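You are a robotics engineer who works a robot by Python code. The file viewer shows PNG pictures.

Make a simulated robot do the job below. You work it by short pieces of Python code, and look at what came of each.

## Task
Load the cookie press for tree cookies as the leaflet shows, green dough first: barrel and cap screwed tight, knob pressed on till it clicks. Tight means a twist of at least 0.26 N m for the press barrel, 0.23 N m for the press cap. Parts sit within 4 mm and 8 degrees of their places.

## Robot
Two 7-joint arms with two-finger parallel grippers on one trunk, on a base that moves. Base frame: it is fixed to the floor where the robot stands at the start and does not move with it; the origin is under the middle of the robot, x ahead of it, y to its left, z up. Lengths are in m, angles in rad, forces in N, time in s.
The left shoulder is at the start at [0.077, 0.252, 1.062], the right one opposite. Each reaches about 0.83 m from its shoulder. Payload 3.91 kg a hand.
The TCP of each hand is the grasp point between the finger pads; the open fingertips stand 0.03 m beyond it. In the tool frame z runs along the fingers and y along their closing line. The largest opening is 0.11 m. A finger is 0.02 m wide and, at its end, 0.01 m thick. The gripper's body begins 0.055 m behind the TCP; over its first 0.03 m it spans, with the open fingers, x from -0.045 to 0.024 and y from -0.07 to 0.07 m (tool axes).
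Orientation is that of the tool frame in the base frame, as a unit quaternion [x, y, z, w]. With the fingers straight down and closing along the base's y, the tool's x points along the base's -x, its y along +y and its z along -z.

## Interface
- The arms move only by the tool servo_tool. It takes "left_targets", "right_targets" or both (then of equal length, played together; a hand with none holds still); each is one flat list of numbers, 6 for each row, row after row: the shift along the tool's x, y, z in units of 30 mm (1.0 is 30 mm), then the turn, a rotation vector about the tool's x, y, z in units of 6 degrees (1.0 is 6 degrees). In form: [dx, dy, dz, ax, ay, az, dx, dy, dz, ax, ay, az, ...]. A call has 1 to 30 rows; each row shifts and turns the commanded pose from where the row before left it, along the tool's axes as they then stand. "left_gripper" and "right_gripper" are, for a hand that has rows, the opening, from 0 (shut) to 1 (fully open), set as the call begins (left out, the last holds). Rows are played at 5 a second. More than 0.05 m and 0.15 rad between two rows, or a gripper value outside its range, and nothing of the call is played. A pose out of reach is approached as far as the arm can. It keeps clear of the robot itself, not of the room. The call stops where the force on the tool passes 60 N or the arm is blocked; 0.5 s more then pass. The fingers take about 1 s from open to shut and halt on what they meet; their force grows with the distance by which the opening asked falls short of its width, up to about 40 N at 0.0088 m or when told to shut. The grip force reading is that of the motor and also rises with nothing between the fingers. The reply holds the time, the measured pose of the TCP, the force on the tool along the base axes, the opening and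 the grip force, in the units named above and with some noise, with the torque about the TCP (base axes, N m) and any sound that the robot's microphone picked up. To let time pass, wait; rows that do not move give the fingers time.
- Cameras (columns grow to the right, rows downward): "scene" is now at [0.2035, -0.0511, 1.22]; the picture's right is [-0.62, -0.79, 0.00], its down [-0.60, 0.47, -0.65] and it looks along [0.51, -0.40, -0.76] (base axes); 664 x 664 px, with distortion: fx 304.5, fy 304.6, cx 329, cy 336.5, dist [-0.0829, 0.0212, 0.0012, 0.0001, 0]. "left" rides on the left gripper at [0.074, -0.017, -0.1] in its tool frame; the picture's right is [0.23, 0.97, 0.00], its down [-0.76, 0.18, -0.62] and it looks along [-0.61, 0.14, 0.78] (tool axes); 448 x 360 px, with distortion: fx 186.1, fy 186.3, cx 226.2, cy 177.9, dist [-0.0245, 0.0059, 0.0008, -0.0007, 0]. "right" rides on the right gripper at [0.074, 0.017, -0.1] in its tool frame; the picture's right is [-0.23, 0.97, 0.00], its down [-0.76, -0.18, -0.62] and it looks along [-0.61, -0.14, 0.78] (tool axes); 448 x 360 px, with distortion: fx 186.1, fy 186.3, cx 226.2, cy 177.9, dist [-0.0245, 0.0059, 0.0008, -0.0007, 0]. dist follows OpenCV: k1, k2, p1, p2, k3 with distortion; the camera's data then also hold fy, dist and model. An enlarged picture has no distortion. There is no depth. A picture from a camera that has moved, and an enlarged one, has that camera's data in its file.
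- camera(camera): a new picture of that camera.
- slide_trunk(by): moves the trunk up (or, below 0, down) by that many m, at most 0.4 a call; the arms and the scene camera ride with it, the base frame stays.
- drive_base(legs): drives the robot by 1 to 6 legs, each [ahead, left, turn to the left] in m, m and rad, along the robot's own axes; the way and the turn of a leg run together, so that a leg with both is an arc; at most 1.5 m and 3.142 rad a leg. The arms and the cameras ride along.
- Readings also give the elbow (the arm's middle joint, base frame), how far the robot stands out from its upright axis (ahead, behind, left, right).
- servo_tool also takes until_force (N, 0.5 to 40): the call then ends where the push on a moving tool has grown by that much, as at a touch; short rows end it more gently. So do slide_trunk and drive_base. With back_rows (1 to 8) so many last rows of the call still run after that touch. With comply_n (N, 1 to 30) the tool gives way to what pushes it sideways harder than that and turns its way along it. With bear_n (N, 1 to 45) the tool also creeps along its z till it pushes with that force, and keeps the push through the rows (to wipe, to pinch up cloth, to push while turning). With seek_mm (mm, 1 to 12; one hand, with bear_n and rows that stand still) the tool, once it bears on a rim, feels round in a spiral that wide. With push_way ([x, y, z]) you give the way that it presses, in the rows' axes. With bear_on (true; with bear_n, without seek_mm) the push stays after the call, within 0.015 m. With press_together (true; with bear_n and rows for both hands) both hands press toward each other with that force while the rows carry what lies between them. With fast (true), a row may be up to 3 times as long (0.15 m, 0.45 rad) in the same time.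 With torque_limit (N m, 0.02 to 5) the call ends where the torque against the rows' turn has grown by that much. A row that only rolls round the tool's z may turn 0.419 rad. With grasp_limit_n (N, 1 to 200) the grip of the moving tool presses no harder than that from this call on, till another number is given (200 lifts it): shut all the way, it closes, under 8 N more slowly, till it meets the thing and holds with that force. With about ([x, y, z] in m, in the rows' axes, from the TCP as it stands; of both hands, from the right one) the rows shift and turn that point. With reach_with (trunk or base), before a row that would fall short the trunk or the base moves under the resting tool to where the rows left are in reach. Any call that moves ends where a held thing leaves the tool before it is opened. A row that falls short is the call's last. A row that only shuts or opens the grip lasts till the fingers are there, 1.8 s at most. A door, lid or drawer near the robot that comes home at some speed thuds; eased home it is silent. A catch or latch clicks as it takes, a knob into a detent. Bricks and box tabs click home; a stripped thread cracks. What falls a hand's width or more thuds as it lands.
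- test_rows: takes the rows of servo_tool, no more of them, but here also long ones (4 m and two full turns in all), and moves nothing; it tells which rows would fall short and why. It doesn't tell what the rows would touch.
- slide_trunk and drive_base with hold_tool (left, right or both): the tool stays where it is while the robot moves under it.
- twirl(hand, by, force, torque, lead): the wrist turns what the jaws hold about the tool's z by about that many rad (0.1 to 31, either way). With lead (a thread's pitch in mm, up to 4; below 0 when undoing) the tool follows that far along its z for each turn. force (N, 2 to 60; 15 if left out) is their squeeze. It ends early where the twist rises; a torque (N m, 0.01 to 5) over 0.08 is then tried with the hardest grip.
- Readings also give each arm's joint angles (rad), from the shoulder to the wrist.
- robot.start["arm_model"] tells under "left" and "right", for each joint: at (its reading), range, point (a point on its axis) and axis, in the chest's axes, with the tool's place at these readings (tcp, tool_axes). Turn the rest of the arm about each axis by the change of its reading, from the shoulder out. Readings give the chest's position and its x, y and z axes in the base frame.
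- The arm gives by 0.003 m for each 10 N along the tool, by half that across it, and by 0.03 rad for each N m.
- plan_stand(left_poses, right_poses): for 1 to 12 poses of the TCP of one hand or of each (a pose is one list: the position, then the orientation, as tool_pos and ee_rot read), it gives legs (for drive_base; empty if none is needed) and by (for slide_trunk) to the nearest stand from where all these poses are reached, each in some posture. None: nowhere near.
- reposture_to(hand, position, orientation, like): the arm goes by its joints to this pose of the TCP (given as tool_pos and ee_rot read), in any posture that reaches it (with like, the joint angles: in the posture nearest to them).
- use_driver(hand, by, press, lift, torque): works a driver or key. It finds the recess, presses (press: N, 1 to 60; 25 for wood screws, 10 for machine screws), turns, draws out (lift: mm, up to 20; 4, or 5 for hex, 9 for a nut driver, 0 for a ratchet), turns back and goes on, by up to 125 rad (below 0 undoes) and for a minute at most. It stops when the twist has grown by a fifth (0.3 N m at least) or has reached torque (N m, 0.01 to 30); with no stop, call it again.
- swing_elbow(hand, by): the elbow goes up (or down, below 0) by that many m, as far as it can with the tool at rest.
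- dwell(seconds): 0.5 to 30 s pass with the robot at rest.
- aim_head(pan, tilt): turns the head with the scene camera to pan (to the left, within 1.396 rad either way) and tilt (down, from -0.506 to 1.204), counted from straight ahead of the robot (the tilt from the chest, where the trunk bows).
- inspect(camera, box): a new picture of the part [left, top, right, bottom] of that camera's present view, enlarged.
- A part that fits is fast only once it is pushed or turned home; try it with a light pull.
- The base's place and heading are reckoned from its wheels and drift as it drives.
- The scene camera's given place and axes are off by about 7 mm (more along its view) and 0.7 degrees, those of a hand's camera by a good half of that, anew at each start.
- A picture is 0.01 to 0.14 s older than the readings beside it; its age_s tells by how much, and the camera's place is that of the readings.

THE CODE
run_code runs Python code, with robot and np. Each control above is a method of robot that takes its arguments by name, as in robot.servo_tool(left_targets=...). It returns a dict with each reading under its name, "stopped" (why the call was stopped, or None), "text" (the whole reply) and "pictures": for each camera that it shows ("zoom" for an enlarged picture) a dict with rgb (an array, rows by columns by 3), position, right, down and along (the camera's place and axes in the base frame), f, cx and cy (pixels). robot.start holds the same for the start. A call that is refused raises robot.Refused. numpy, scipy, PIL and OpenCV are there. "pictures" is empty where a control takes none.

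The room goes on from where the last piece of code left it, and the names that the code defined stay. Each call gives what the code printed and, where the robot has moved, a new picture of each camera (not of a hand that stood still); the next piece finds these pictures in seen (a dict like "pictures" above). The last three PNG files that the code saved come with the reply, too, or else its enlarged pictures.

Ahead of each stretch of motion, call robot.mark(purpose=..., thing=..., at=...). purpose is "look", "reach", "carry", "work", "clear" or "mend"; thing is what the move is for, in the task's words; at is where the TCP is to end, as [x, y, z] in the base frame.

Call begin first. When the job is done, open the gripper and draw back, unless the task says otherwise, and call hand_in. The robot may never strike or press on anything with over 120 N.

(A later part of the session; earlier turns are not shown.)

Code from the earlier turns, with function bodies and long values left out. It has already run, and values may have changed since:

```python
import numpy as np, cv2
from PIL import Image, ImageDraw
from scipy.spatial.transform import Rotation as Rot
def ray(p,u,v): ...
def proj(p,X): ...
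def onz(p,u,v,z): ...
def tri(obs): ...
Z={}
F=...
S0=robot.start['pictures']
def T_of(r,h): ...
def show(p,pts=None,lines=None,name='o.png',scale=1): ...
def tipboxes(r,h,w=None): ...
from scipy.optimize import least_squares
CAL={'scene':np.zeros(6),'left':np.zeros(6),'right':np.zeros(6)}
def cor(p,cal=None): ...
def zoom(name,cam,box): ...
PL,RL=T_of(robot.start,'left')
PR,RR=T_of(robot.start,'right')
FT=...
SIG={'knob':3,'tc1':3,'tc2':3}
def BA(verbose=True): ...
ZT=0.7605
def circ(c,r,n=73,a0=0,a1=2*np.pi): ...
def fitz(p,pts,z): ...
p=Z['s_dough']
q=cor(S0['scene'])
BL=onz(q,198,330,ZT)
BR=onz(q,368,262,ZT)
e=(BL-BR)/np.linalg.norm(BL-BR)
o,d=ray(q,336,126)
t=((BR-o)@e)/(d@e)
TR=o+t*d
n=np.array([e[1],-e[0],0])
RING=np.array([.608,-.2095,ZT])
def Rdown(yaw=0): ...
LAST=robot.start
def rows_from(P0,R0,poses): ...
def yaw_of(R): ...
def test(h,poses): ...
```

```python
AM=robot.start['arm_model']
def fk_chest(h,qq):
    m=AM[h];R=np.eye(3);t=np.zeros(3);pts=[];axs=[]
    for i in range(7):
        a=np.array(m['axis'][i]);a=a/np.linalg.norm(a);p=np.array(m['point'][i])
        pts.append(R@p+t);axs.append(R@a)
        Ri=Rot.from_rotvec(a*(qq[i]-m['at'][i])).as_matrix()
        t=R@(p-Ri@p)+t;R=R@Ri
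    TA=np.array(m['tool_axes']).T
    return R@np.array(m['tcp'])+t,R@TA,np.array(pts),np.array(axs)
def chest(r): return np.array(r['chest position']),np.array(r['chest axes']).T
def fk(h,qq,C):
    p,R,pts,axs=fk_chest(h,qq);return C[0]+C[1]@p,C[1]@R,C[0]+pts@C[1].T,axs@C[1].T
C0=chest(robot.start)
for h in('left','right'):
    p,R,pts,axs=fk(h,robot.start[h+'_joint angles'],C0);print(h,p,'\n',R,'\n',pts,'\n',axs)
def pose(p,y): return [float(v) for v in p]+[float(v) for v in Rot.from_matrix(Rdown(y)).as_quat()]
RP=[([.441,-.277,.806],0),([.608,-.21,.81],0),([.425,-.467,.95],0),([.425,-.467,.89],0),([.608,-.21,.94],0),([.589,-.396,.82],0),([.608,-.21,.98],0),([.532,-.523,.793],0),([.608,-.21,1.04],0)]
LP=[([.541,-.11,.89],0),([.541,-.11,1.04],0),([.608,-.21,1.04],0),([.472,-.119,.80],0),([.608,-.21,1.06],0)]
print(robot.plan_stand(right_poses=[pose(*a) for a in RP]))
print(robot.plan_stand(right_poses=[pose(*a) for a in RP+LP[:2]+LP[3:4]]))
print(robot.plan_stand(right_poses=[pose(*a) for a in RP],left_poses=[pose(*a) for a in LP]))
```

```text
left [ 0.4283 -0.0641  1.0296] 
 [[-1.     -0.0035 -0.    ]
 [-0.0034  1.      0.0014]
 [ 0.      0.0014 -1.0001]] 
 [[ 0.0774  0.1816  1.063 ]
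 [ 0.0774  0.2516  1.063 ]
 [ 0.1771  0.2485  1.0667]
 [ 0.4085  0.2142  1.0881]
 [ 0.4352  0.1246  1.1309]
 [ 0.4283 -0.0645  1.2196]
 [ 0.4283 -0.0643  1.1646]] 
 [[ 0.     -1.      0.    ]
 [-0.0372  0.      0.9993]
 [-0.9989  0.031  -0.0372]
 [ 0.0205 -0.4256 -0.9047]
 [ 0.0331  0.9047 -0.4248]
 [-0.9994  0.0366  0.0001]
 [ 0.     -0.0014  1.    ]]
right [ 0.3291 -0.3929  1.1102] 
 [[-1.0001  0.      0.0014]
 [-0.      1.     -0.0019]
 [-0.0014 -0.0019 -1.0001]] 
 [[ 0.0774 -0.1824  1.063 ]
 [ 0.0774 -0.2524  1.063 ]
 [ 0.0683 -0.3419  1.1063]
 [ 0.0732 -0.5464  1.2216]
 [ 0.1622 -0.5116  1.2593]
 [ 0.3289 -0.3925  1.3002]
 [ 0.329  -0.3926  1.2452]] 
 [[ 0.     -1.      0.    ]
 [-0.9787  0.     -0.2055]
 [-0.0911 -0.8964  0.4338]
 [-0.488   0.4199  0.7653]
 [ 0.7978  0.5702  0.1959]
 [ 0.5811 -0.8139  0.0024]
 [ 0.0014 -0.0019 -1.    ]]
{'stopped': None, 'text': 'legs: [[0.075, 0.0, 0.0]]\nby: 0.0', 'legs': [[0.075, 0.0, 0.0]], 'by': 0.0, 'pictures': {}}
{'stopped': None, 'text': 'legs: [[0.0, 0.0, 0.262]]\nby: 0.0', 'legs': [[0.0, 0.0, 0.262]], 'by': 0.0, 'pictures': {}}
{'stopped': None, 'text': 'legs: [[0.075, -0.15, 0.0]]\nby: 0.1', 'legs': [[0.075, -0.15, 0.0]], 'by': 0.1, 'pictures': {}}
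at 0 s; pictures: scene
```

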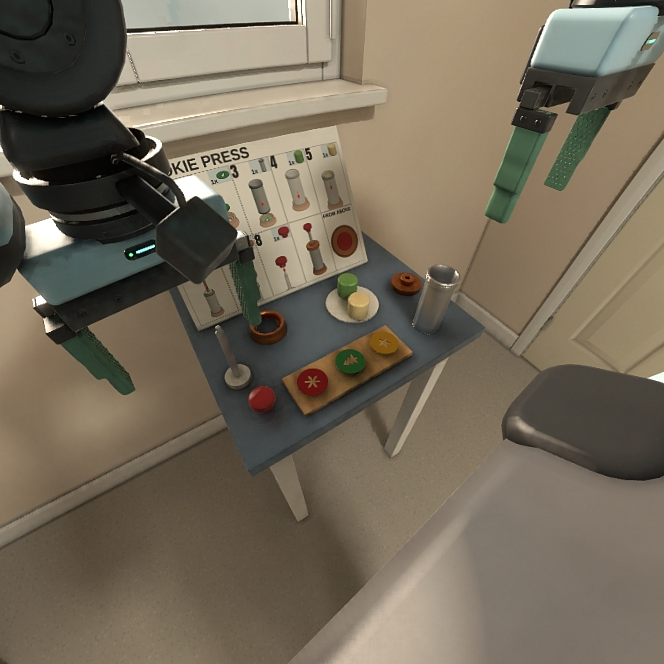

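```python
LIM=np.array(AM['right']['range'])
def ik(h,P,R,q0,C,it=60):
    q=np.array(q0,float)
    for i in range(it):
        p,Rr,pts,axs=fk(h,q,C)
        e=np.r_[P-p,0.3*Rot.from_matrix(R@Rr.T).as_rotvec()]
        if np.linalg.norm(e)<2e-4: return q
        J=np.r_[np.cross(axs,p-pts).T,0.3*axs.T]
        dq=J.T@np.linalg.solve(J@J.T+1e-4*np.eye(6),e)
        dq*=min(1,0.5/np.abs(dq).max())
        q=np.clip(q+dq,LIM[:,0],LIM[:,1])
    return None
rng=np.random.default_rng(0)
def sols(h,P,R,C,n=60):
    out=[]
    for i in range(n):
        q=ik(h,np.array(P,float),R,rng.uniform(LIM[:,0],LIM[:,1]),C)
        if q is not None: out.append(q)
    return out
def marg(q): return np.minimum(q-LIM[:,0],LIM[:,1]-q)[:6].min()
for P in([.608,-.21,.81],[.608,-.21,.91],[.608,-.21,1.04]):
    print(P)
    ss=sols('right',P,Rdown(0),C0,80)
    ss=[s for s in ss if s[5]<0]
    ss.sort(key=lambda s:s[0])
    for s in ss[::max(1,len(ss)//10)]: print('  ',np.round(s,2),fk('right',s,C0)[2][3],round(marg(s),2))
```

```text
[0.608, -0.21, 0.81]
   [ 1.54  0.37 -0.71  1.36  0.84 -1.96  0.59] [ 0.3527 -0.3539  0.9032] 0.05
   [ 1.6   0.43 -0.85  1.36  0.97 -1.88  0.65] [ 0.3562 -0.3706  0.9219] 0.12
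   [ 1.85  0.55 -1.3   1.36  1.31 -1.63  0.77] [ 0.3667 -0.402   0.9883] 0.37
   [ 2.3   0.51 -2.06  1.36  1.82 -1.21  0.77] [ 0.3791 -0.3909  1.1007] 0.51
   [ 2.36  0.48 -2.17  1.36  1.9  -1.15  0.75] [ 0.3804 -0.3826  1.1168] 0.4
   [ 2.38  0.47 -2.2   1.36  1.92 -1.13  0.74] [ 0.3806 -0.3803  1.1206] 0.37
   [ 2.43  0.43 -2.31  1.36  2.02 -1.07  0.71] [ 0.3816 -0.3695  1.1362] 0.26
[0.608, -0.21, 0.91]
   [-0.94  2.57  1.57  1.37  1.62 -1.62  0.8 ] [ 0.3722 -0.4085  1.083 ] 0.0
   [ 1.81  0.45 -0.89  1.37  1.14 -2.01  0.72] [ 0.3767 -0.3764  0.9815] 0.0
   [ 1.81  0.45 -0.89  1.37  1.14 -2.01  0.72] [ 0.3767 -0.3764  0.9815] 0.0
   [ 1.83  0.46 -0.92  1.37  1.17 -1.99  0.73] [ 0.3766 -0.3801  0.987 ] 0.02
   [ 1.93  0.52 -1.11  1.37  1.32 -1.88  0.77] [ 0.3759 -0.3948  1.0151] 0.13
   [ 2.28  0.57 -1.7   1.37  1.7  -1.55  0.79] [ 0.3707 -0.4073  1.1029] 0.46
   [ 2.5   0.51 -2.06  1.37  1.95 -1.35  0.74] [ 0.3658 -0.3925  1.1571] 0.47
   [ 2.66  0.4  -2.39  1.37  2.22 -1.17  0.63] [ 0.3601 -0.3618  1.2037] 0.18
[0.608, -0.21, 1.04]
   [ 2.22  0.47 -1.18  1.23  1.5  -2.01  0.75] [ 0.384  -0.3794  1.102 ] 0.0
   [ 2.22  0.47 -1.18  1.23  1.5  -2.01  0.75] [ 0.384  -0.3794  1.102 ] 0.0
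   [ 2.22  0.47 -1.18  1.23  1.5  -2.01  0.75] [ 0.384  -0.3794  1.102 ] 0.0
   [ 2.22  0.47 -1.18  1.23  1.5  -2.01  0.75] [ 0.384  -0.3794  1.102 ] 0.0
   [ 2.22  0.47 -1.18  1.23  1.5  -2.01  0.75] [ 0.384  -0.3794  1.102 ] 0.0
   [ 2.24  0.48 -1.22  1.23  1.53 -1.99  0.76] [ 0.3824 -0.3814  1.1075] 0.02
   [ 2.28  0.49 -1.27  1.23  1.57 -1.95  0.76] [ 0.3803 -0.3836  1.115 ] 0.05
   [ 2.31  0.5  -1.33  1.23  1.61 -1.92  0.76] [ 0.3779 -0.3856  1.1229] 0.08
   [ 2.34  0.5  -1.4   1.23  1.66 -1.89  0.75] [ 0.3754 -0.3873  1.1314] 0.12
   [ 2.64  0.48 -1.94  1.23  2.03 -1.61  0.68] [ 0.3523 -0.3806  1.2032] 0.33
   [ 2.73  0.44 -2.12  1.23  2.16 -1.53  0.63] [ 0.3441 -0.3699  1.2265] 0.23
at 0 s; pictures: none, as the robot has not moved
```

```python
ql=cor(S0['left']);qs=cor(S0['scene']);qr=cor(S0['right'])
print('cabinet',onz(ql,348,124,0),onz(ql,440,185,0),'bin',onz(ql,370,175,0.1))
print('corner',onz(qs,455,305,0),onz(qs,515,352,0),onz(qs,0,548,0))
for P in([.441,-.277,.97],[.441,-.277,.806],[.425,-.467,.89],[.425,-.467,.95],[.532,-.523,.793],[.589,-.396,.82],[.541,-.11,.89],[.541,-.11,1.04],[.472,-.119,.80]):
    ss=[s for s in sols('right',P,Rdown(0),C0,50) if s[5]<0 and s[1]<1.5]
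    ss.sort(key=lambda s:-marg(s))
    print(P,np.round(ss[0],2),fk('right',ss[0],C0)[2][3],round(marg(ss[0]),2))
test('left',[([.42,.06,1.02],0),([.40,.17,1.0],0)])
```

```text
cabinet [0.6175 0.7781 0.    ] [0.8874 1.8462 0.    ] bin [0.8848 1.0909 0.1   ]
corner [ 0.76   -1.4123  0.    ] [ 0.3517 -1.3794  0.    ] [0.9734 0.7939 0.    ]
[0.441, -0.277, 0.97] [ 2.16  1.03 -1.29  2.08  1.74 -1.83  1.07] [ 0.2734 -0.5226  1.0771] 0.18
[0.441, -0.277, 0.806] [ 1.63  1.03 -1.18  2.1   1.33 -1.65  1.02] [ 0.2549 -0.5225  0.9782] 0.35
[0.425, -0.467, 0.89] [ 1.75  1.47 -1.11  1.95  1.56 -1.66  0.48] [ 0.1394 -0.5805  1.0524] 0.35
[0.425, -0.467, 0.95] [ 1.94  1.44 -1.12  1.92  1.64 -1.82  0.48] [ 0.1481 -0.579   1.0625] 0.19
[0.532, -0.523, 0.793] [ 1.55  1.13 -0.96  1.36  1.32 -1.58  0.16] [ 0.224  -0.5426  0.9861] 0.42
[0.589, -0.396, 0.82] [ 2.37  0.87 -2.12  1.37  1.8  -1.24  0.42] [ 0.3096 -0.4894  1.102 ] 0.45
[0.541, -0.11, 0.89] [ 2.34  0.45 -1.81  1.62  1.75 -1.42  1.13] [ 0.3838 -0.3723  1.1212] 0.59
[0.541, -0.11, 1.04] [ 2.58  0.42 -1.72  1.48  1.98 -1.64  1.05] [ 0.3641 -0.3606  1.1962] 0.36
[0.472, -0.119, 0.8] [ 2.05  0.57 -1.69  1.89  1.45 -1.43  1.34] [ 0.3721 -0.4074  1.0354] 0.57
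every row is in reach
at 0 s; pictures: scene
```

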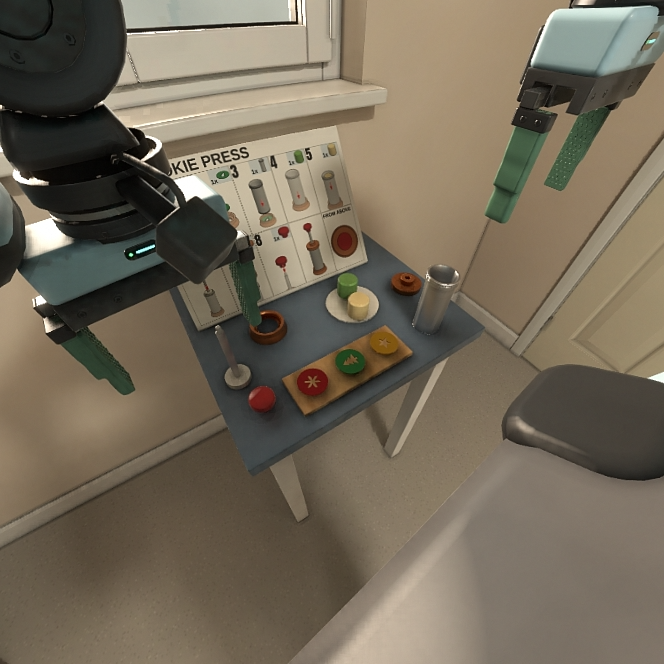

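```python
from scipy.spatial.transform import Slerp
def path(P0,R0,wps,vmax=.04,wmax=.12,blend=.03,nmin=2):
    """poses per row through waypoints [(P,R)], rounded corners, eased at both ends"""
    Ps=[np.array(P0,float)]+[np.array(p,float) for p,_ in wps];Rs=[R0]+[R for _,R in wps]
    seg=[max(np.linalg.norm(Ps[i+1]-Ps[i])/vmax,np.linalg.norm(Rot.from_matrix(Rs[i].T@Rs[i+1]).as_rotvec())/wmax,1e-3) for i in range(len(wps))]
    T=np.r_[0,np.cumsum(seg)];sl=Slerp(T,Rot.from_matrix(Rs))
    lin=lambda t:np.array([np.interp(t,T,[p[k] for p in Ps]) for k in range(3)])
    def at(t):
        for i in range(1,len(T)-1):
            b0=min(blend/max(np.linalg.norm(Ps[i]-Ps[i-1]),1e-6),.5)*seg[i-1];b1=min(blend/max(np.linalg.norm(Ps[i+1]-Ps[i]),1e-6),.5)*seg[i]
            if T[i]-b0<t<T[i]+b1:
                s=(t-T[i]+b0)/(b0+b1);return (1-s)**2*lin(T[i]-b0)+2*s*(1-s)*Ps[i]+s*s*lin(T[i]+b1)
        return lin(t)
    n=max(nmin,int(np.ceil(T[-1]+1.5)))
    w=np.ones(n)
    if n>=4: w[0]=.45;w[-1]=.25;w[-2]=.7
    elif n>=2: w[-1]=.5
    ts=np.minimum(np.cumsum(w)/w.sum()*T[-1],T[-1])
    return [(at(t),sl(t).as_matrix()) for t in ts]
def rep(r,h='right'):
    P,R=T_of(r,h)
    print('t',r['clock'],'stop',r['stopped'],'| P',P,'yaw %.1f'%yaw_of(R),'z',R[:,2],'| F',r[h+'_wrist_force'],'T',r[h+'_torque'],'| w',r[h+'_grip_width'],r[h+'_finger_force'],'q',r[h+'_joint angles'])
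    for l in r['text'].split('\n'):
        if not any(l.startswith(k) for k in('clock','left_','right_','trunk travel','robot x','stands out','chest','head pan')): print('   >',l)
def servo(h='right',**k):
    global LAST
    LAST=robot.servo_tool(**k)
    for c,p in LAST['pictures'].items(): p['cam']=c
    rep(LAST,h);return LAST
def go(wps,h='right',grip=None,vmax=.04,wmax=.12,blend=.03,still=0,check=True,start=None,**k):
    P,R=start or T_of(LAST,h)
    wps=[(np.array(p,float),Rdown(y) if np.isscalar(y) else y) for p,y in wps]
    rows=rows_from(P,R,path(P,R,wps,vmax,wmax,blend))+[0.]*6*still
    if check:
        t=robot.test_rows(**{h+'_targets':rows})['text']
        if 'every row is in reach' not in t: print('NOT MOVED',t);raise Exception('reach')
    a={h+'_targets':rows}
    if grip is not None: a[h+'_gripper']=grip
    return servo(h,**a,**k)
robot.mark(purpose='look',thing='leaflet',at=[.40,.15,1.01])
r=go([([.40,.15,1.01],0)],h='left')
zoom('s_leaf','scene',[135,115,375,340])
zoom('s_leaf2','scene',[140,160,270,290])
zoom('s_ring','scene',[213,272,323,382])
```

```text
t 1.8 stop None | P [0.4006 0.1495 1.0099] yaw -0.1 z [-0.    -0.004 -1.   ] | F [-1.0, -0.1, 1.1] T [0.0, -0.01, -0.02] | w 0.1102 0.0 q [2.368, 0.703, -1.372, 2.119, 1.909, -1.768, 1.47]
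   > left joints allow a turn about the tool's z of: [4.538, -1.571]
at 2 s; pictures: scene, left, 034_zoom.png, 035_zoom.png, 036_zoom.png
```

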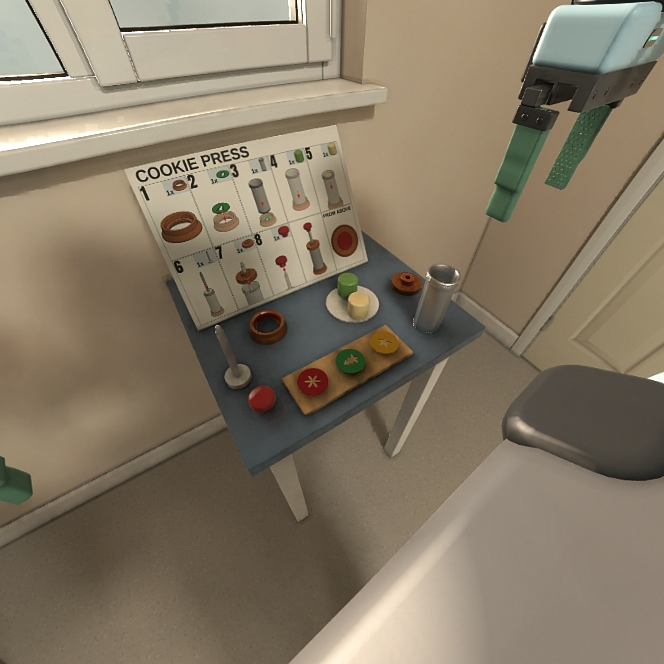

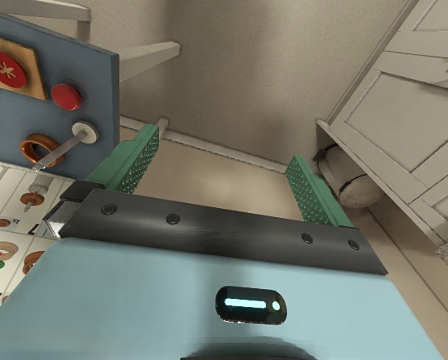

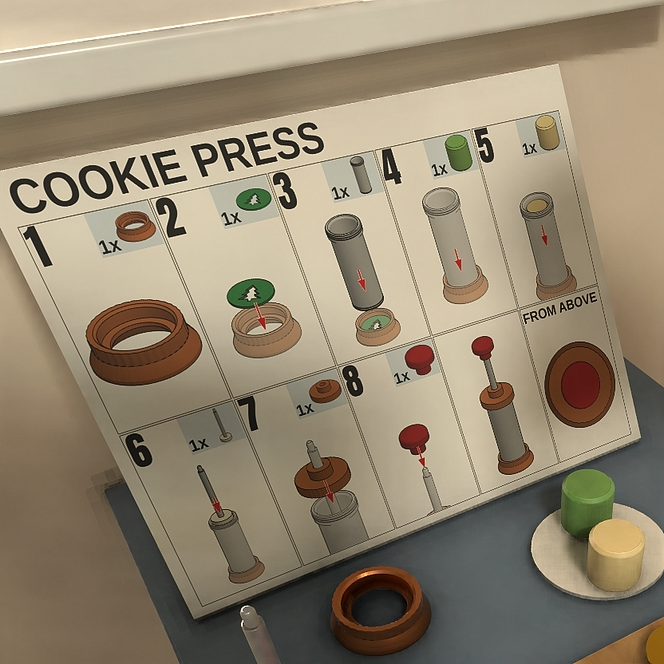

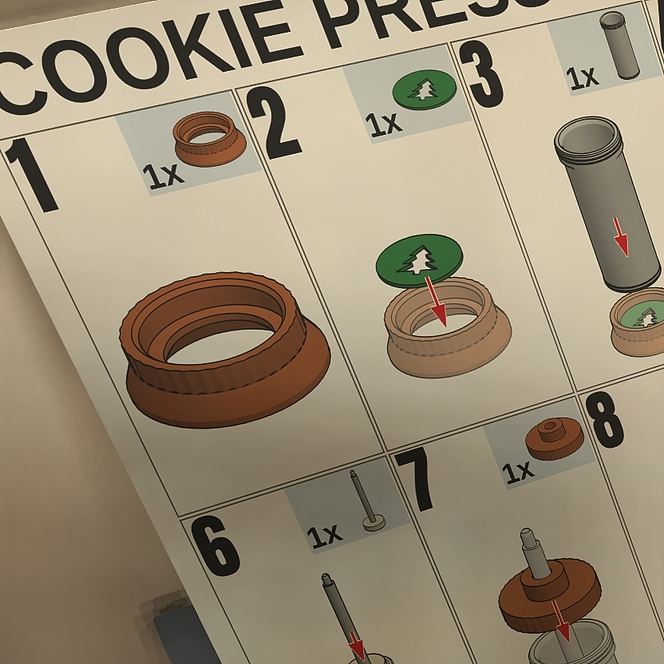

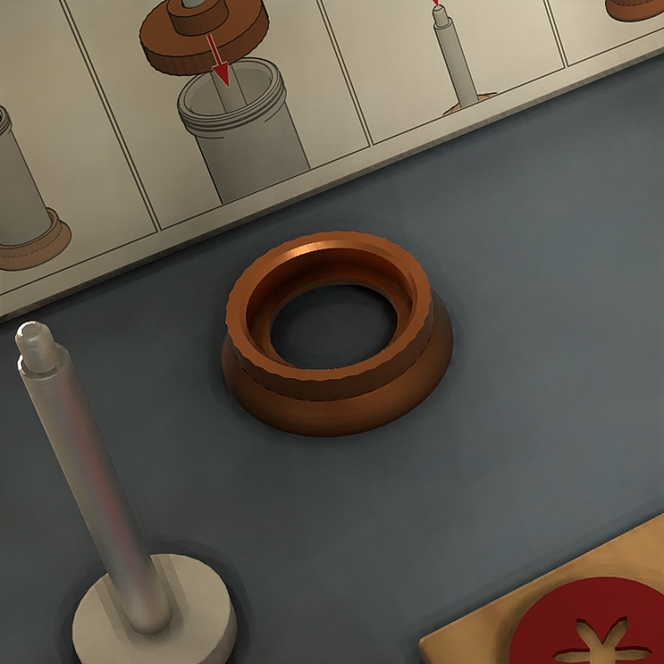

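```python
zoom('l_side','left',[0,75,120,190])
C=chest(LAST);q0=np.array(LAST['right_joint angles'])
ss=[s for s in sols('right',[.441,-.277,.97],Rdown(0),C,80) if s[5]<0 and s[1]<1.5]
ss.sort(key=lambda s:s[0])
for s in ss[::4]: print(np.round(s,2),fk('right',s,C)[2][3],round(marg(s),2))
like=ik('right',np.array([.441,-.277,.97]),Rdown(0),[2.3,1.05,-1.5,2.08,1.9,-1.7,1.0],C)
print(like)
for t in np.linspace(0,1,9):
    p,R,pts,_=fk('right',q0+(like-q0)*t,C);print(round(t,2),p,R[:,2],pts[3])
```

```text
[ 1.89  0.96 -0.95  2.08  1.66 -2.01  1.09] [ 0.2874 -0.5097  1.0277] 0.0
[ 1.89  0.96 -0.95  2.08  1.66 -2.01  1.09] [ 0.2874 -0.5097  1.0277] 0.0
[ 1.94  0.97 -1.    2.08  1.67 -1.98  1.09] [ 0.2849 -0.5127  1.0361] 0.03
[ 2.97  0.93 -2.27  2.08  1.99 -1.37  0.93] [ 0.2385 -0.5045  1.2092] 0.0
[ 2.3471  1.045  -1.5067  2.0756  1.786  -1.7342  1.0517]
0.0 [ 0.3292 -0.3927  1.1093] [-0.0002  0.0004 -1.0001] [ 0.0728 -0.5455  1.2206]
0.12 [ 0.3292 -0.4186  1.0834] [ 0.0234  0.0995 -0.9948] [ 0.0603 -0.5648  1.1771]
0.25 [ 0.3367 -0.4275  1.0529] [ 0.0331  0.1906 -0.9812] [ 0.064  -0.5778  1.1334]
0.38 [ 0.3517 -0.4197  1.0234] [ 0.0266  0.2611 -0.965 ] [ 0.0829 -0.5842  1.0952]
0.5 [ 0.3716 -0.398   0.9992] [ 0.0062  0.2991 -0.9543] [ 0.114  -0.584   1.0673]
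0.62 [ 0.3927 -0.367   0.9825] [-0.0194  0.2952 -0.9553] [ 0.1531 -0.5773  1.0532]
0.75 [ 0.4118 -0.3324  0.9729] [-0.0374  0.2436 -0.9692] [ 0.1949 -0.5646  1.0549]
0.88 [ 0.4277 -0.3005  0.9692] [-0.0341  0.1436 -0.9891] [ 0.2341 -0.5468  1.0723]
1.0 [ 0.441 -0.277  0.97 ] [-0.      0.     -1.0001] [ 0.2657 -0.5247  1.1037]
at 2 s; pictures: 038_zoom.png
```

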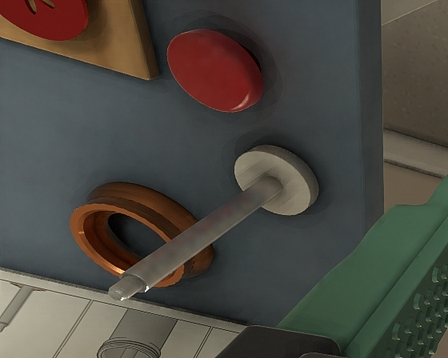

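```python
robot.mark(purpose='reach',thing='tree disc',at=[.441,-.277,.95])
like=ik('right',np.array([.441,-.277,.95]),Rdown(0),like,C)
LAST=robot.reposture_to(hand='right',position=[.441,-.277,.95],orientation=pose([0,0,0],0)[3:],like=[float(x) for x in like])
rep(LAST)
print(LAST['chest position'],LAST['chest axes'],LAST['robot x, y, heading'])
def zat(name,cam,X,size):
    p=robot.camera(camera=cam)['pictures'][cam];p['cam']=cam
    u,v=proj(cor(p),X)[0];H,W=p['rgb'].shape[:2]
    w=size;h=size*H/W
    l=np.clip(u-w/2,0,W-w);t=np.clip(v-h/2,0,H-h)
    return zoom(name,cam,[l,t,l+w,t+h])
zat('r1_disc','right',[.441,-.277,.78],150)
zat('r1_ring','right',[.608,-.21,.78],90)
test('right',[([.441,-.277,.806],0),([.608,-.21,.82],0),([.425,-.467,.97],0),([.425,-.467,.89],0),([.608,-.21,.94],0),([.589,-.396,.82],0),([.608,-.21,.98],0),([.532,-.523,.793],0),([.608,-.21,1.04],0)])
test('right',[([.541,-.11,.89],0),([.541,-.11,1.04],0),([.608,-.21,1.04],0),([.472,-.119,.80],0),([.608,-.21,1.06],0)])
```

```text
t 5.7 stop None | P [ 0.4406 -0.2759  0.9492] yaw 0.1 z [ 0.004  0.002 -1.   ] | F [0.0, 0.2, 0.7] T [-0.04, 0.0, -0.01] | w 0.1101 0.1 q [2.262, 1.054, -1.468, 2.096, 1.733, -1.719, 1.056]
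[0.0606, 0.0001, 1.0718] [[0.8449, -0.0001, -0.5349], [0.0, 1.0, -0.0001], [0.5349, 0.0, 0.8449]] [-0.0, -0.0022, -0.004]
every row is in reach
every row is in reach
at 6 s; pictures: scene, right, 041_zoom.png, 043_zoom.png
```

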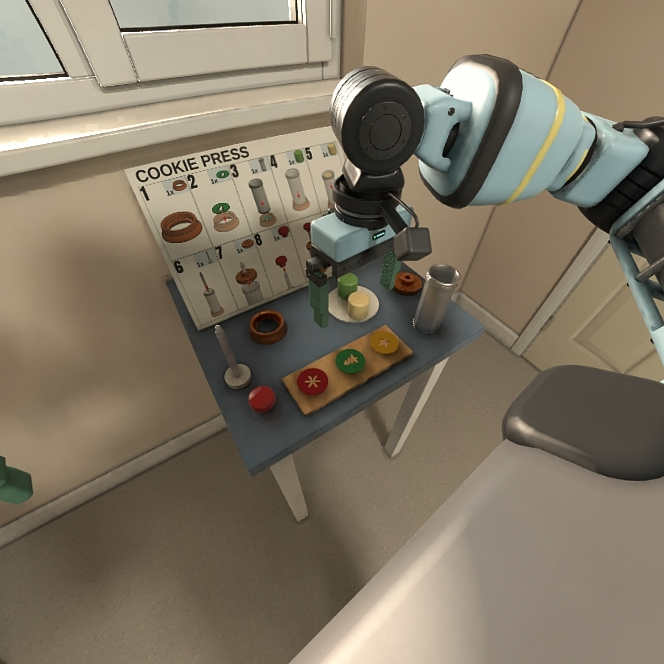

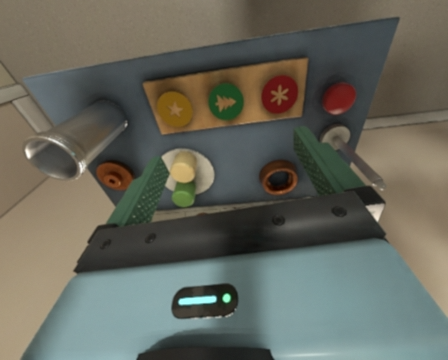

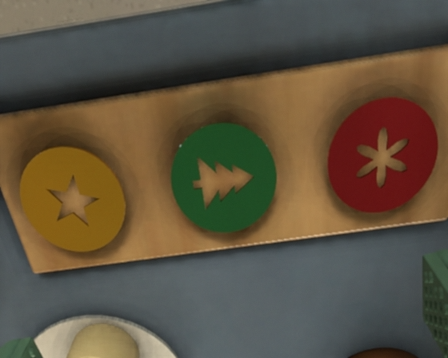

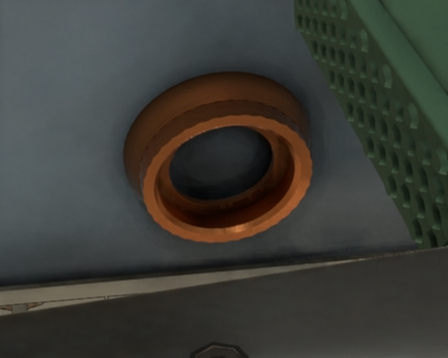

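```python
zat('r1_bar','right',[.425,-.467,.83],130)
zat('r1_dough','right',[.55,-.44,.79],140)
zat('r1_pl','right',[.52,-.11,.81],130)
zat('s1_f','scene',[.441,-.277,.93],115)
CIR={'disc':[.4408,-.2773,.7815,.026],'ring_o':[.608,-.2097,.782,.033],'ring_i':[.608,-.2097,.782,.027],'ring_b':[.608,-.2097,ZT,.038],
'bar_o':[.4253,-.467,.8883,.029],'bar_i':[.4253,-.467,.8883,.0236],'bar_b':[.4253,-.467,ZT,.0263],'cap_boss':[.5316,-.523,.7852,.0155],'cap_o':[.5316,-.523,.773,.034],
'gd':[.5885,-.3965,.807,.0195],'yd':[.5295,-.3744,.807,.0195],'pl':[.5413,-.1106,.7717,.023],'knob':[.472,-.119,.784,.0215]}
def ov(pn,names=None,name='o.png',scale=2,extra=[]):
    p=Z[pn] if isinstance(pn,str) else pn
    show(cor(p),lines=[circ(CIR[n][:3],CIR[n][3]) for n in (names if names is not None else CIR)]+extra,name=name,scale=scale)
def tile(files,out,cols=2):
    ims=[Image.open(f) for f in files];w=max(i.width for i in ims);h=max(i.height for i in ims)
    M=Image.new('RGB',(w*cols,h*((len(ims)+cols-1)//cols)))
    for k,i in enumerate(ims): M.paste(i,(w*(k%cols),h*(k//cols)))
    M.save(out)
for i,n in enumerate(['r1_disc','r1_ring','r1_bar','r1_dough','r1_pl']): ov(n,name=f'/tmp/t{i}.png',scale=1.5)
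show(cor(Z['s1_f']),lines=tipboxes(LAST,'right'),name='/tmp/t5.png')
tile([f'/tmp/t{i}.png' for i in range(4)],'a.png');tile(['/tmp/t4.png','/tmp/t5.png'],'b.png')
```

```text
at 6 s; pictures: t5.png, a.png, b.png
```

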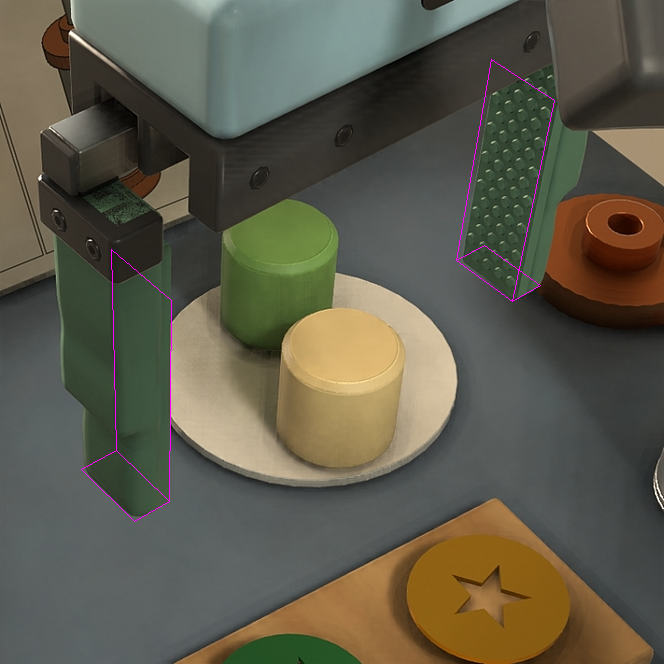

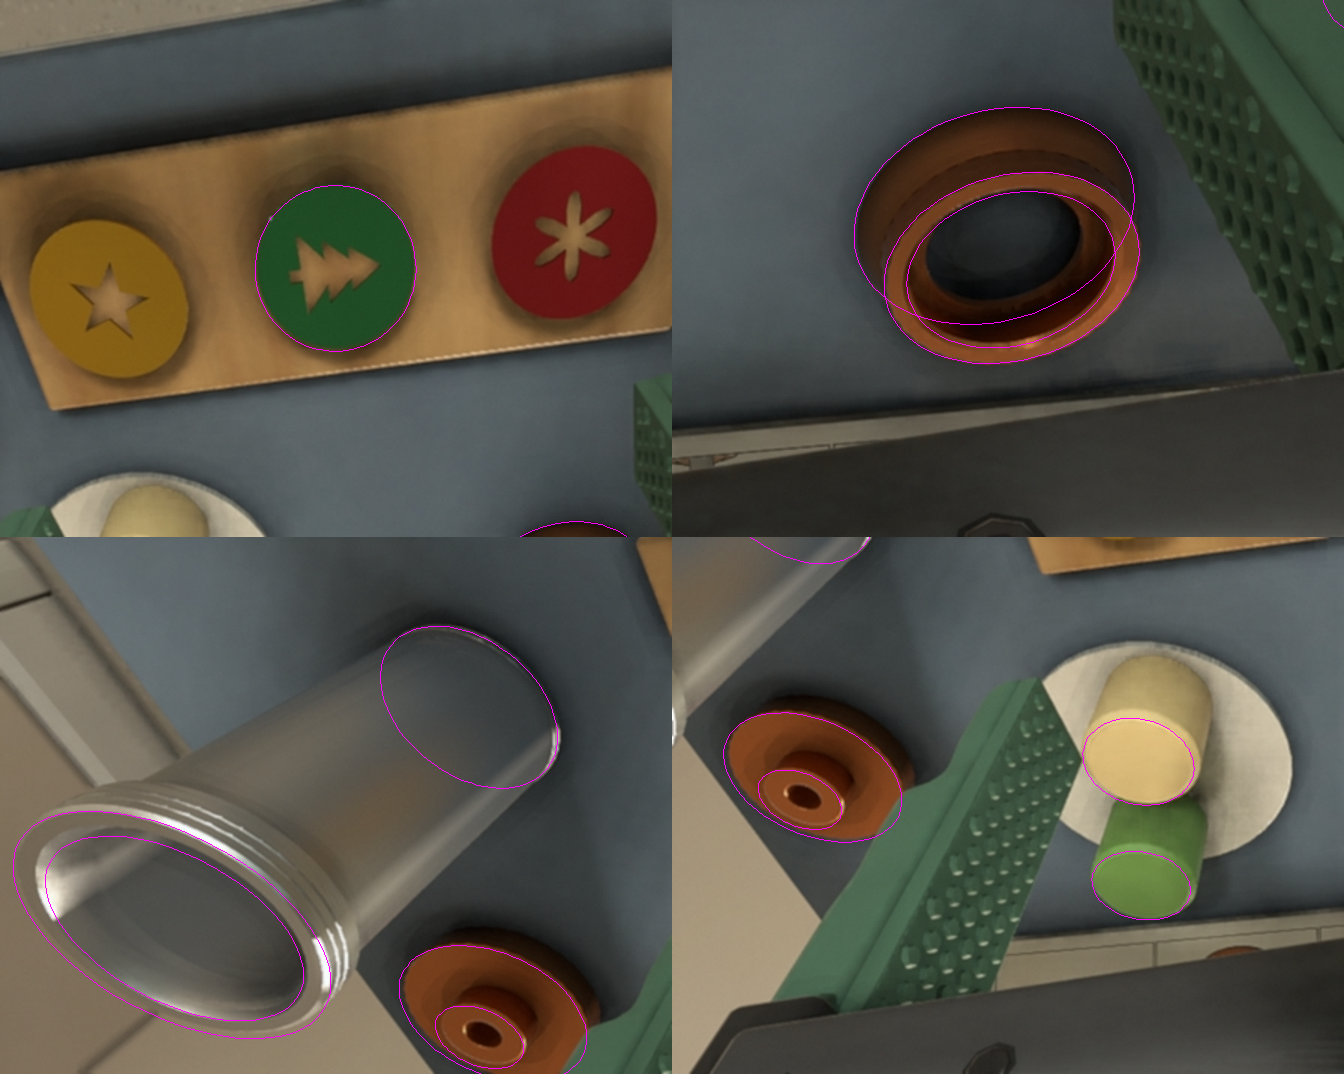

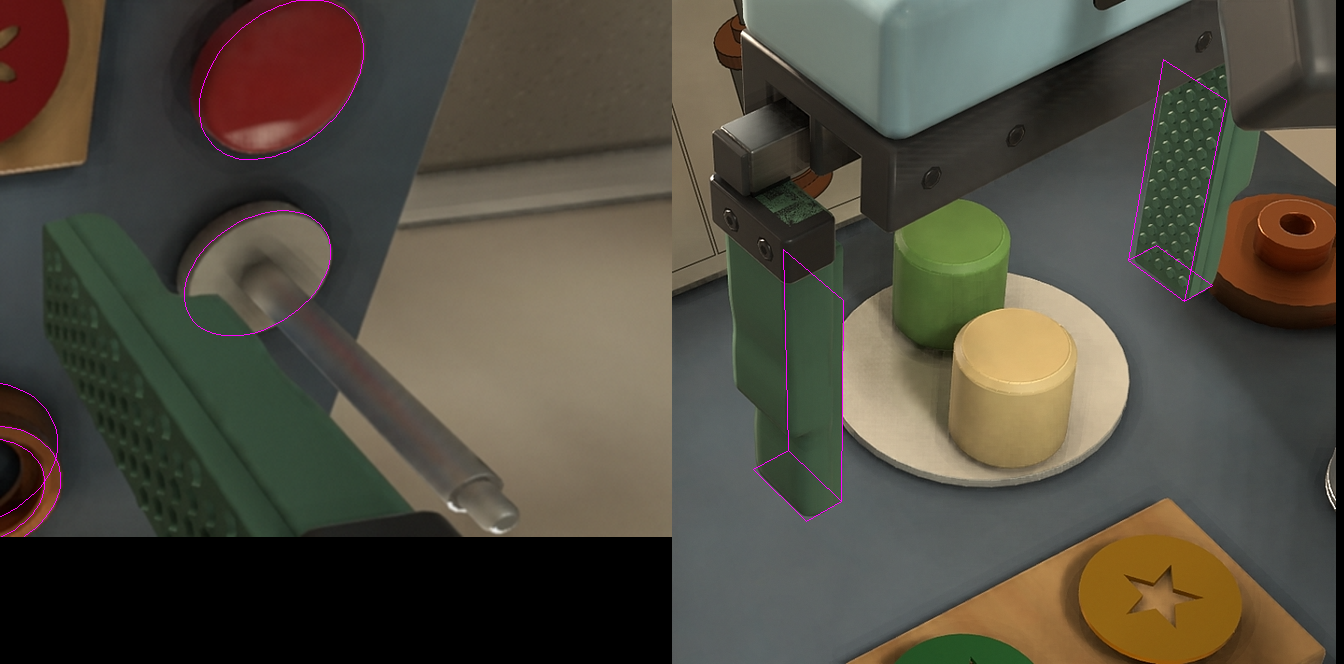

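```python
robot.mark(purpose='reach',thing='tree disc',at=[.4408,-.2773,.807])
go([([.4408,-.2773,.83],0),([.4408,-.2773,.807],0)],grip=.6,vmax=.03)
zat('r2_disc','right',[.4408,-.2773,.78],150)
zat('s2_disc','scene',[.4408,-.2773,.79],80)
ov('r2_disc',['disc'],'/tmp/t0.png',1.5,tipboxes(LAST,'right'));ov('s2_disc',['disc'],'/tmp/t1.png',1,tipboxes(LAST,'right'));tile(['/tmp/t0.png','/tmp/t1.png'],'a.png')
```

```text
t 7.3 stop None | P [ 0.439  -0.2789  0.8062] yaw 0.0 z [-0.004 -0.004 -1.   ] | F [-0.7, 0.8, 0.0] T [-0.03, 0.0, 0.0] | w 0.0656 0.0 q [1.967, 1.059, -1.597, 2.101, 1.415, -1.471, 1.049]
   > right joints allow a turn about the tool's z of: [1.92, -4.014]
at 7 s; pictures: scene, right, t0.png, t1.png, a.png
```

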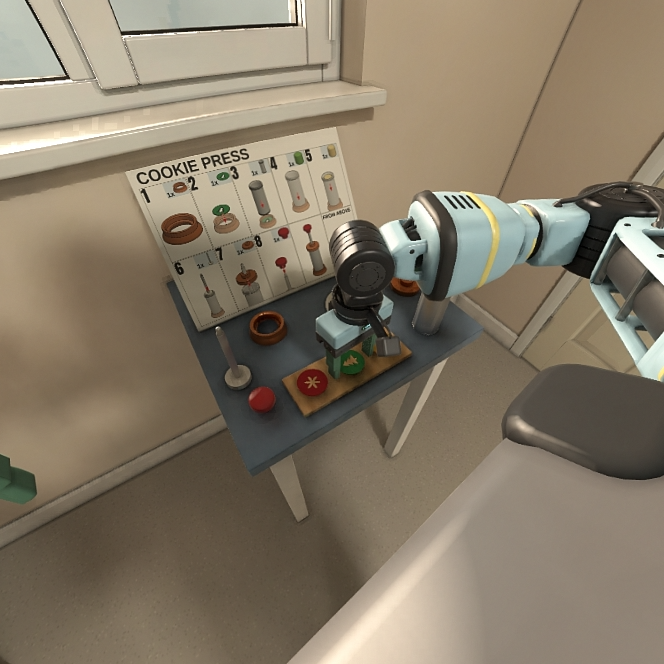

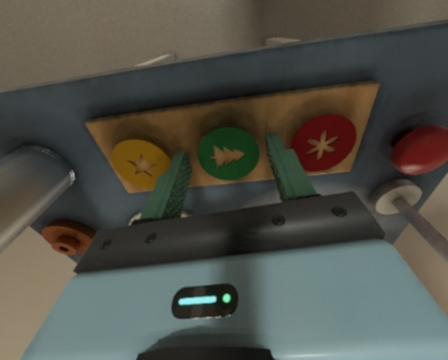

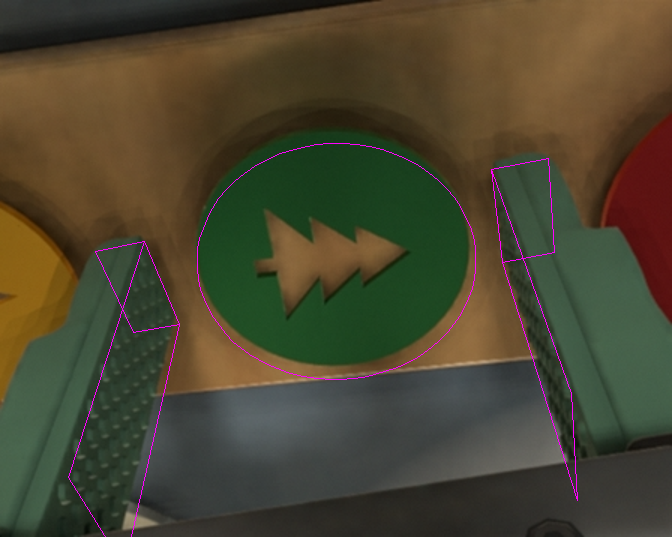

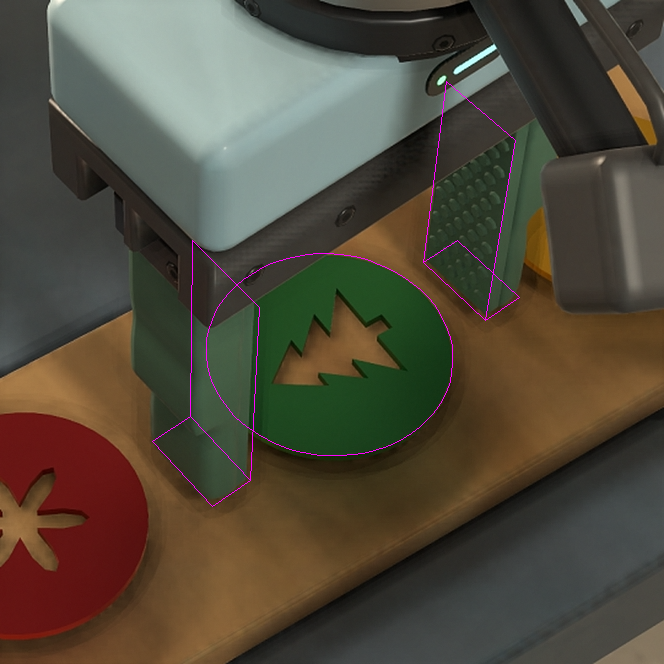

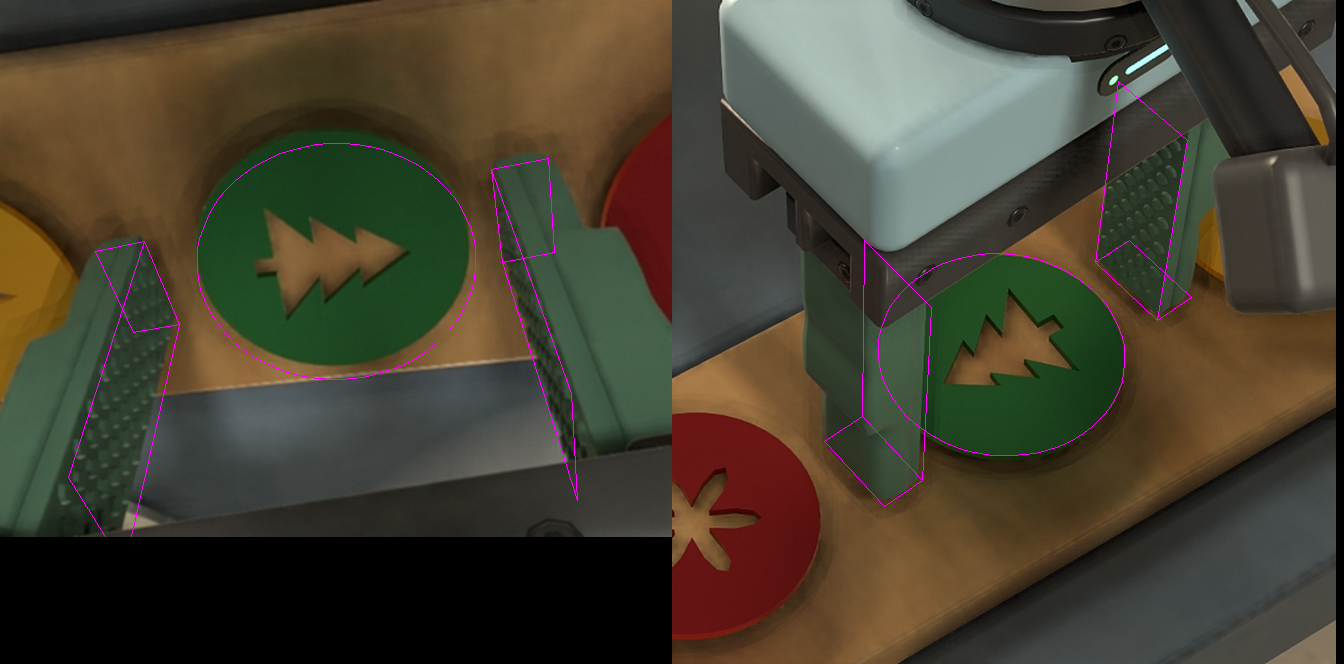

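```python
def draw(p,lines=(),pts=None,scale=1,col=(255,0,255)):
    im=Image.fromarray(p['rgb']).convert('RGB')
    if scale!=1: im=im.resize((int(im.width*scale),int(im.height*scale)),Image.BICUBIC)
    d=ImageDraw.Draw(im);q=cor(p)
    for L in lines:
        w=(proj(q,L)+0.5)*scale-0.5; d.line([tuple(x) for x in w],fill=col,width=1)
    if pts is not None:
        for u,v in (np.array(pts)+.5)*scale-.5: d.ellipse([u-1.5,v-1.5,u+1.5,v+1.5],fill=(0,255,255))
    return im
def tile(ims,out='a.png',cols=2):
    w=max(i.width for i in ims);h=max(i.height for i in ims)
    M=Image.new('RGB',(w*min(cols,len(ims)),h*((len(ims)+cols-1)//cols)))
    for k,i in enumerate(ims): M.paste(i,(w*(k%cols),h*(k//cols)))
    M.save(out)
for i in range(5):
    r=robot.camera(camera='right');p=r['pictures']['right']
    print(list(r.keys())[:6] if i==0 else '',p['position'],p['along'],r.get('right_tool_pos'),r.get('right_ee_rot'))
print(Z['r2_disc']['position'],Z['r2_disc']['along'],LAST['pictures']['right']['position'],LAST['pictures']['right']['along'])
print(LAST['chest position'],LAST['chest axes'])
print(fk('right',LAST['right_joint angles'],chest(LAST))[:2])
```

```text
['stopped', 'text', 'taken', 'pictures'] [ 0.3653 -0.2603  0.9061] [ 0.6048 -0.1435 -0.7833] None None
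 [ 0.3653 -0.2603  0.9061] [ 0.6048 -0.1435 -0.7833] None None
 [ 0.3653 -0.2603  0.9061] [ 0.6048 -0.1435 -0.7833] None None
 [ 0.3653 -0.2603  0.9061] [ 0.6048 -0.1435 -0.7833] None None
 [ 0.3653 -0.2603  0.9061] [ 0.6048 -0.1435 -0.7833] None None
Traceback (most recent call last):
  File "code21", line 19, in <module>
    print(Z['r2_disc']['position'],Z['r2_disc']['along'],LAST['pictures']['right']['position'],LAST['pictures']['right']['along'])
                                                         ~~~~~~~~~~~~~~~~^^^^^^^^^
KeyError: 'right'
at 7 s; pictures: none, as the robot has not moved
```

```python
from scipy.ndimage import map_coordinates, gaussian_filter
def edges(p,c,r,rng_px=6,n=60,arcs=None,thr=3,Rm=None,lo=None,hi=None):
    q=cor(p);img=gaussian_filter(p['rgb'].astype(float),(1,1,0));H,W=img.shape[:2]
    t=np.linspace(0,2*np.pi,n,endpoint=False)
    if arcs is not None: t=np.array([a for a in t if any((np.degrees(a)-a0)%360<=(a1-a0) for a0,a1 in arcs)])
    Rm=np.eye(3) if Rm is None else Rm
    f=lambda t,r:proj(q,np.array(c)+r*np.stack([np.cos(t),np.sin(t),0*t],1)@Rm.T)
    A=f(t,r);T=f(t+.01,r)-f(t-.01,r);N=np.c_[T[:,1],-T[:,0]];N/=np.linalg.norm(N,axis=1)[:,None]
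    N*=np.sign(((f(t,r*1.05)-A)*N).sum(1))[:,None]
    s=np.arange(-rng_px if lo is None else lo,(rng_px if hi is None else hi)+.01,.25);out=[]
    for a,nn in zip(A,N):
        P=a+s[:,None]*nn
        if P.min()<1 or P[:,0].max()>W-2 or P[:,1].max()>H-2: continue
        v=np.stack([map_coordinates(img[...,k],[P[:,1],P[:,0]],order=3,prefilter=False) for k in range(3)],1)
        g=np.linalg.norm(np.gradient(v,.25,axis=0),axis=1);i=g.argmax()
        if g[i]>thr and 0<i<len(s)-1: out.append(P[i])
    return np.array(out)
def cres(q,pts,c,r,Rm=None):
    """signed distance (m, as seen at that range) of edge points from the projected circle"""
    t=np.linspace(0,2*np.pi,361);Rm=np.eye(3) if Rm is None else Rm
    A=proj(q,np.array(c)+r*np.stack([np.cos(t),np.sin(t),0*t],1)@Rm.T);T=np.diff(A,axis=0);M=(A[1:]+A[:-1])/2
    N=np.c_[T[:,1],-T[:,0]];N/=np.linalg.norm(N,axis=1)[:,None]
    i=((pts[:,None]-M[None])**2).sum(2).argmin(1)
    return ((pts-M[i])*N[i]).sum(1)/q['f']*np.linalg.norm(np.array(c)-q['position'])
def view_az(p,c):
    d=np.array(p['position'])-np.array(c[:3]);return np.degrees(np.arctan2(d[1],d[0]))
E=[]
def adde(pn,cn,half=None,dc=(0,0,0),**k):
    p=Z[pn];c=CIR[cn];az=view_az(p,c)
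    if half=='far': k['arcs']=[(az+75,az+285)]
    if half=='near': k['arcs']=[(az-75,az+75)]
    e=edges(p,np.array(c[:3])+dc,c[3],**k);E[:]=[x for x in E if x[:2]!=(pn,cn)];E.append((pn,cn,e));return e
CIR['red']=[.4475,-.2013,.7815,.026];CIR['yel']=[.4333,-.3525,.7815,.026]
zat('r2_red','right',CIR['red'][:3],110);zat('r2_yel','right',CIR['yel'][:3],110)
for pn,cns in {'s_mid':['disc','red','yel'],'l_b':['disc','red','yel'],'r_a':['disc','yel'],'r_b':['disc','red'],'r1_disc':['disc','red','yel'],'s2_disc':['disc']}.items():
    for cn in cns: adde(pn,cn,half='far',rng_px=5)
adde('r2_disc','disc',half='far',dc=(-.0027,-.0005,0),rng_px=6)
adde('s_ring','ring_o',half='far',rng_px=5);adde('r1_ring','ring_o',half='far',rng_px=4);adde('l_side','ring_o',half='far',rng_px=4)
adde('s_ring','ring_b',half='near',rng_px=5);adde('r1_ring','ring_b',half='near',rng_px=4)
def showE(pns,out='a.png',cols=3):
    tile([draw(Z[pn],[circ(CIR[c][:3],CIR[c][3]) for a,c,e in E if a==pn],np.concatenate([e.reshape(-1,2) for a,c,e in E if a==pn]+[np.zeros((0,2))]),scale=1 if Z[pn]['cam']=='scene' else 1.48) for pn in pns],out,cols)
showE(['s_mid','l_b','r_a','r_b','r1_disc','s2_disc'],'a.png');showE(['r2_disc','s_ring','r1_ring','l_side'],'b.png',2)
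```

```text
at 7 s; pictures: a.png, b.png
```

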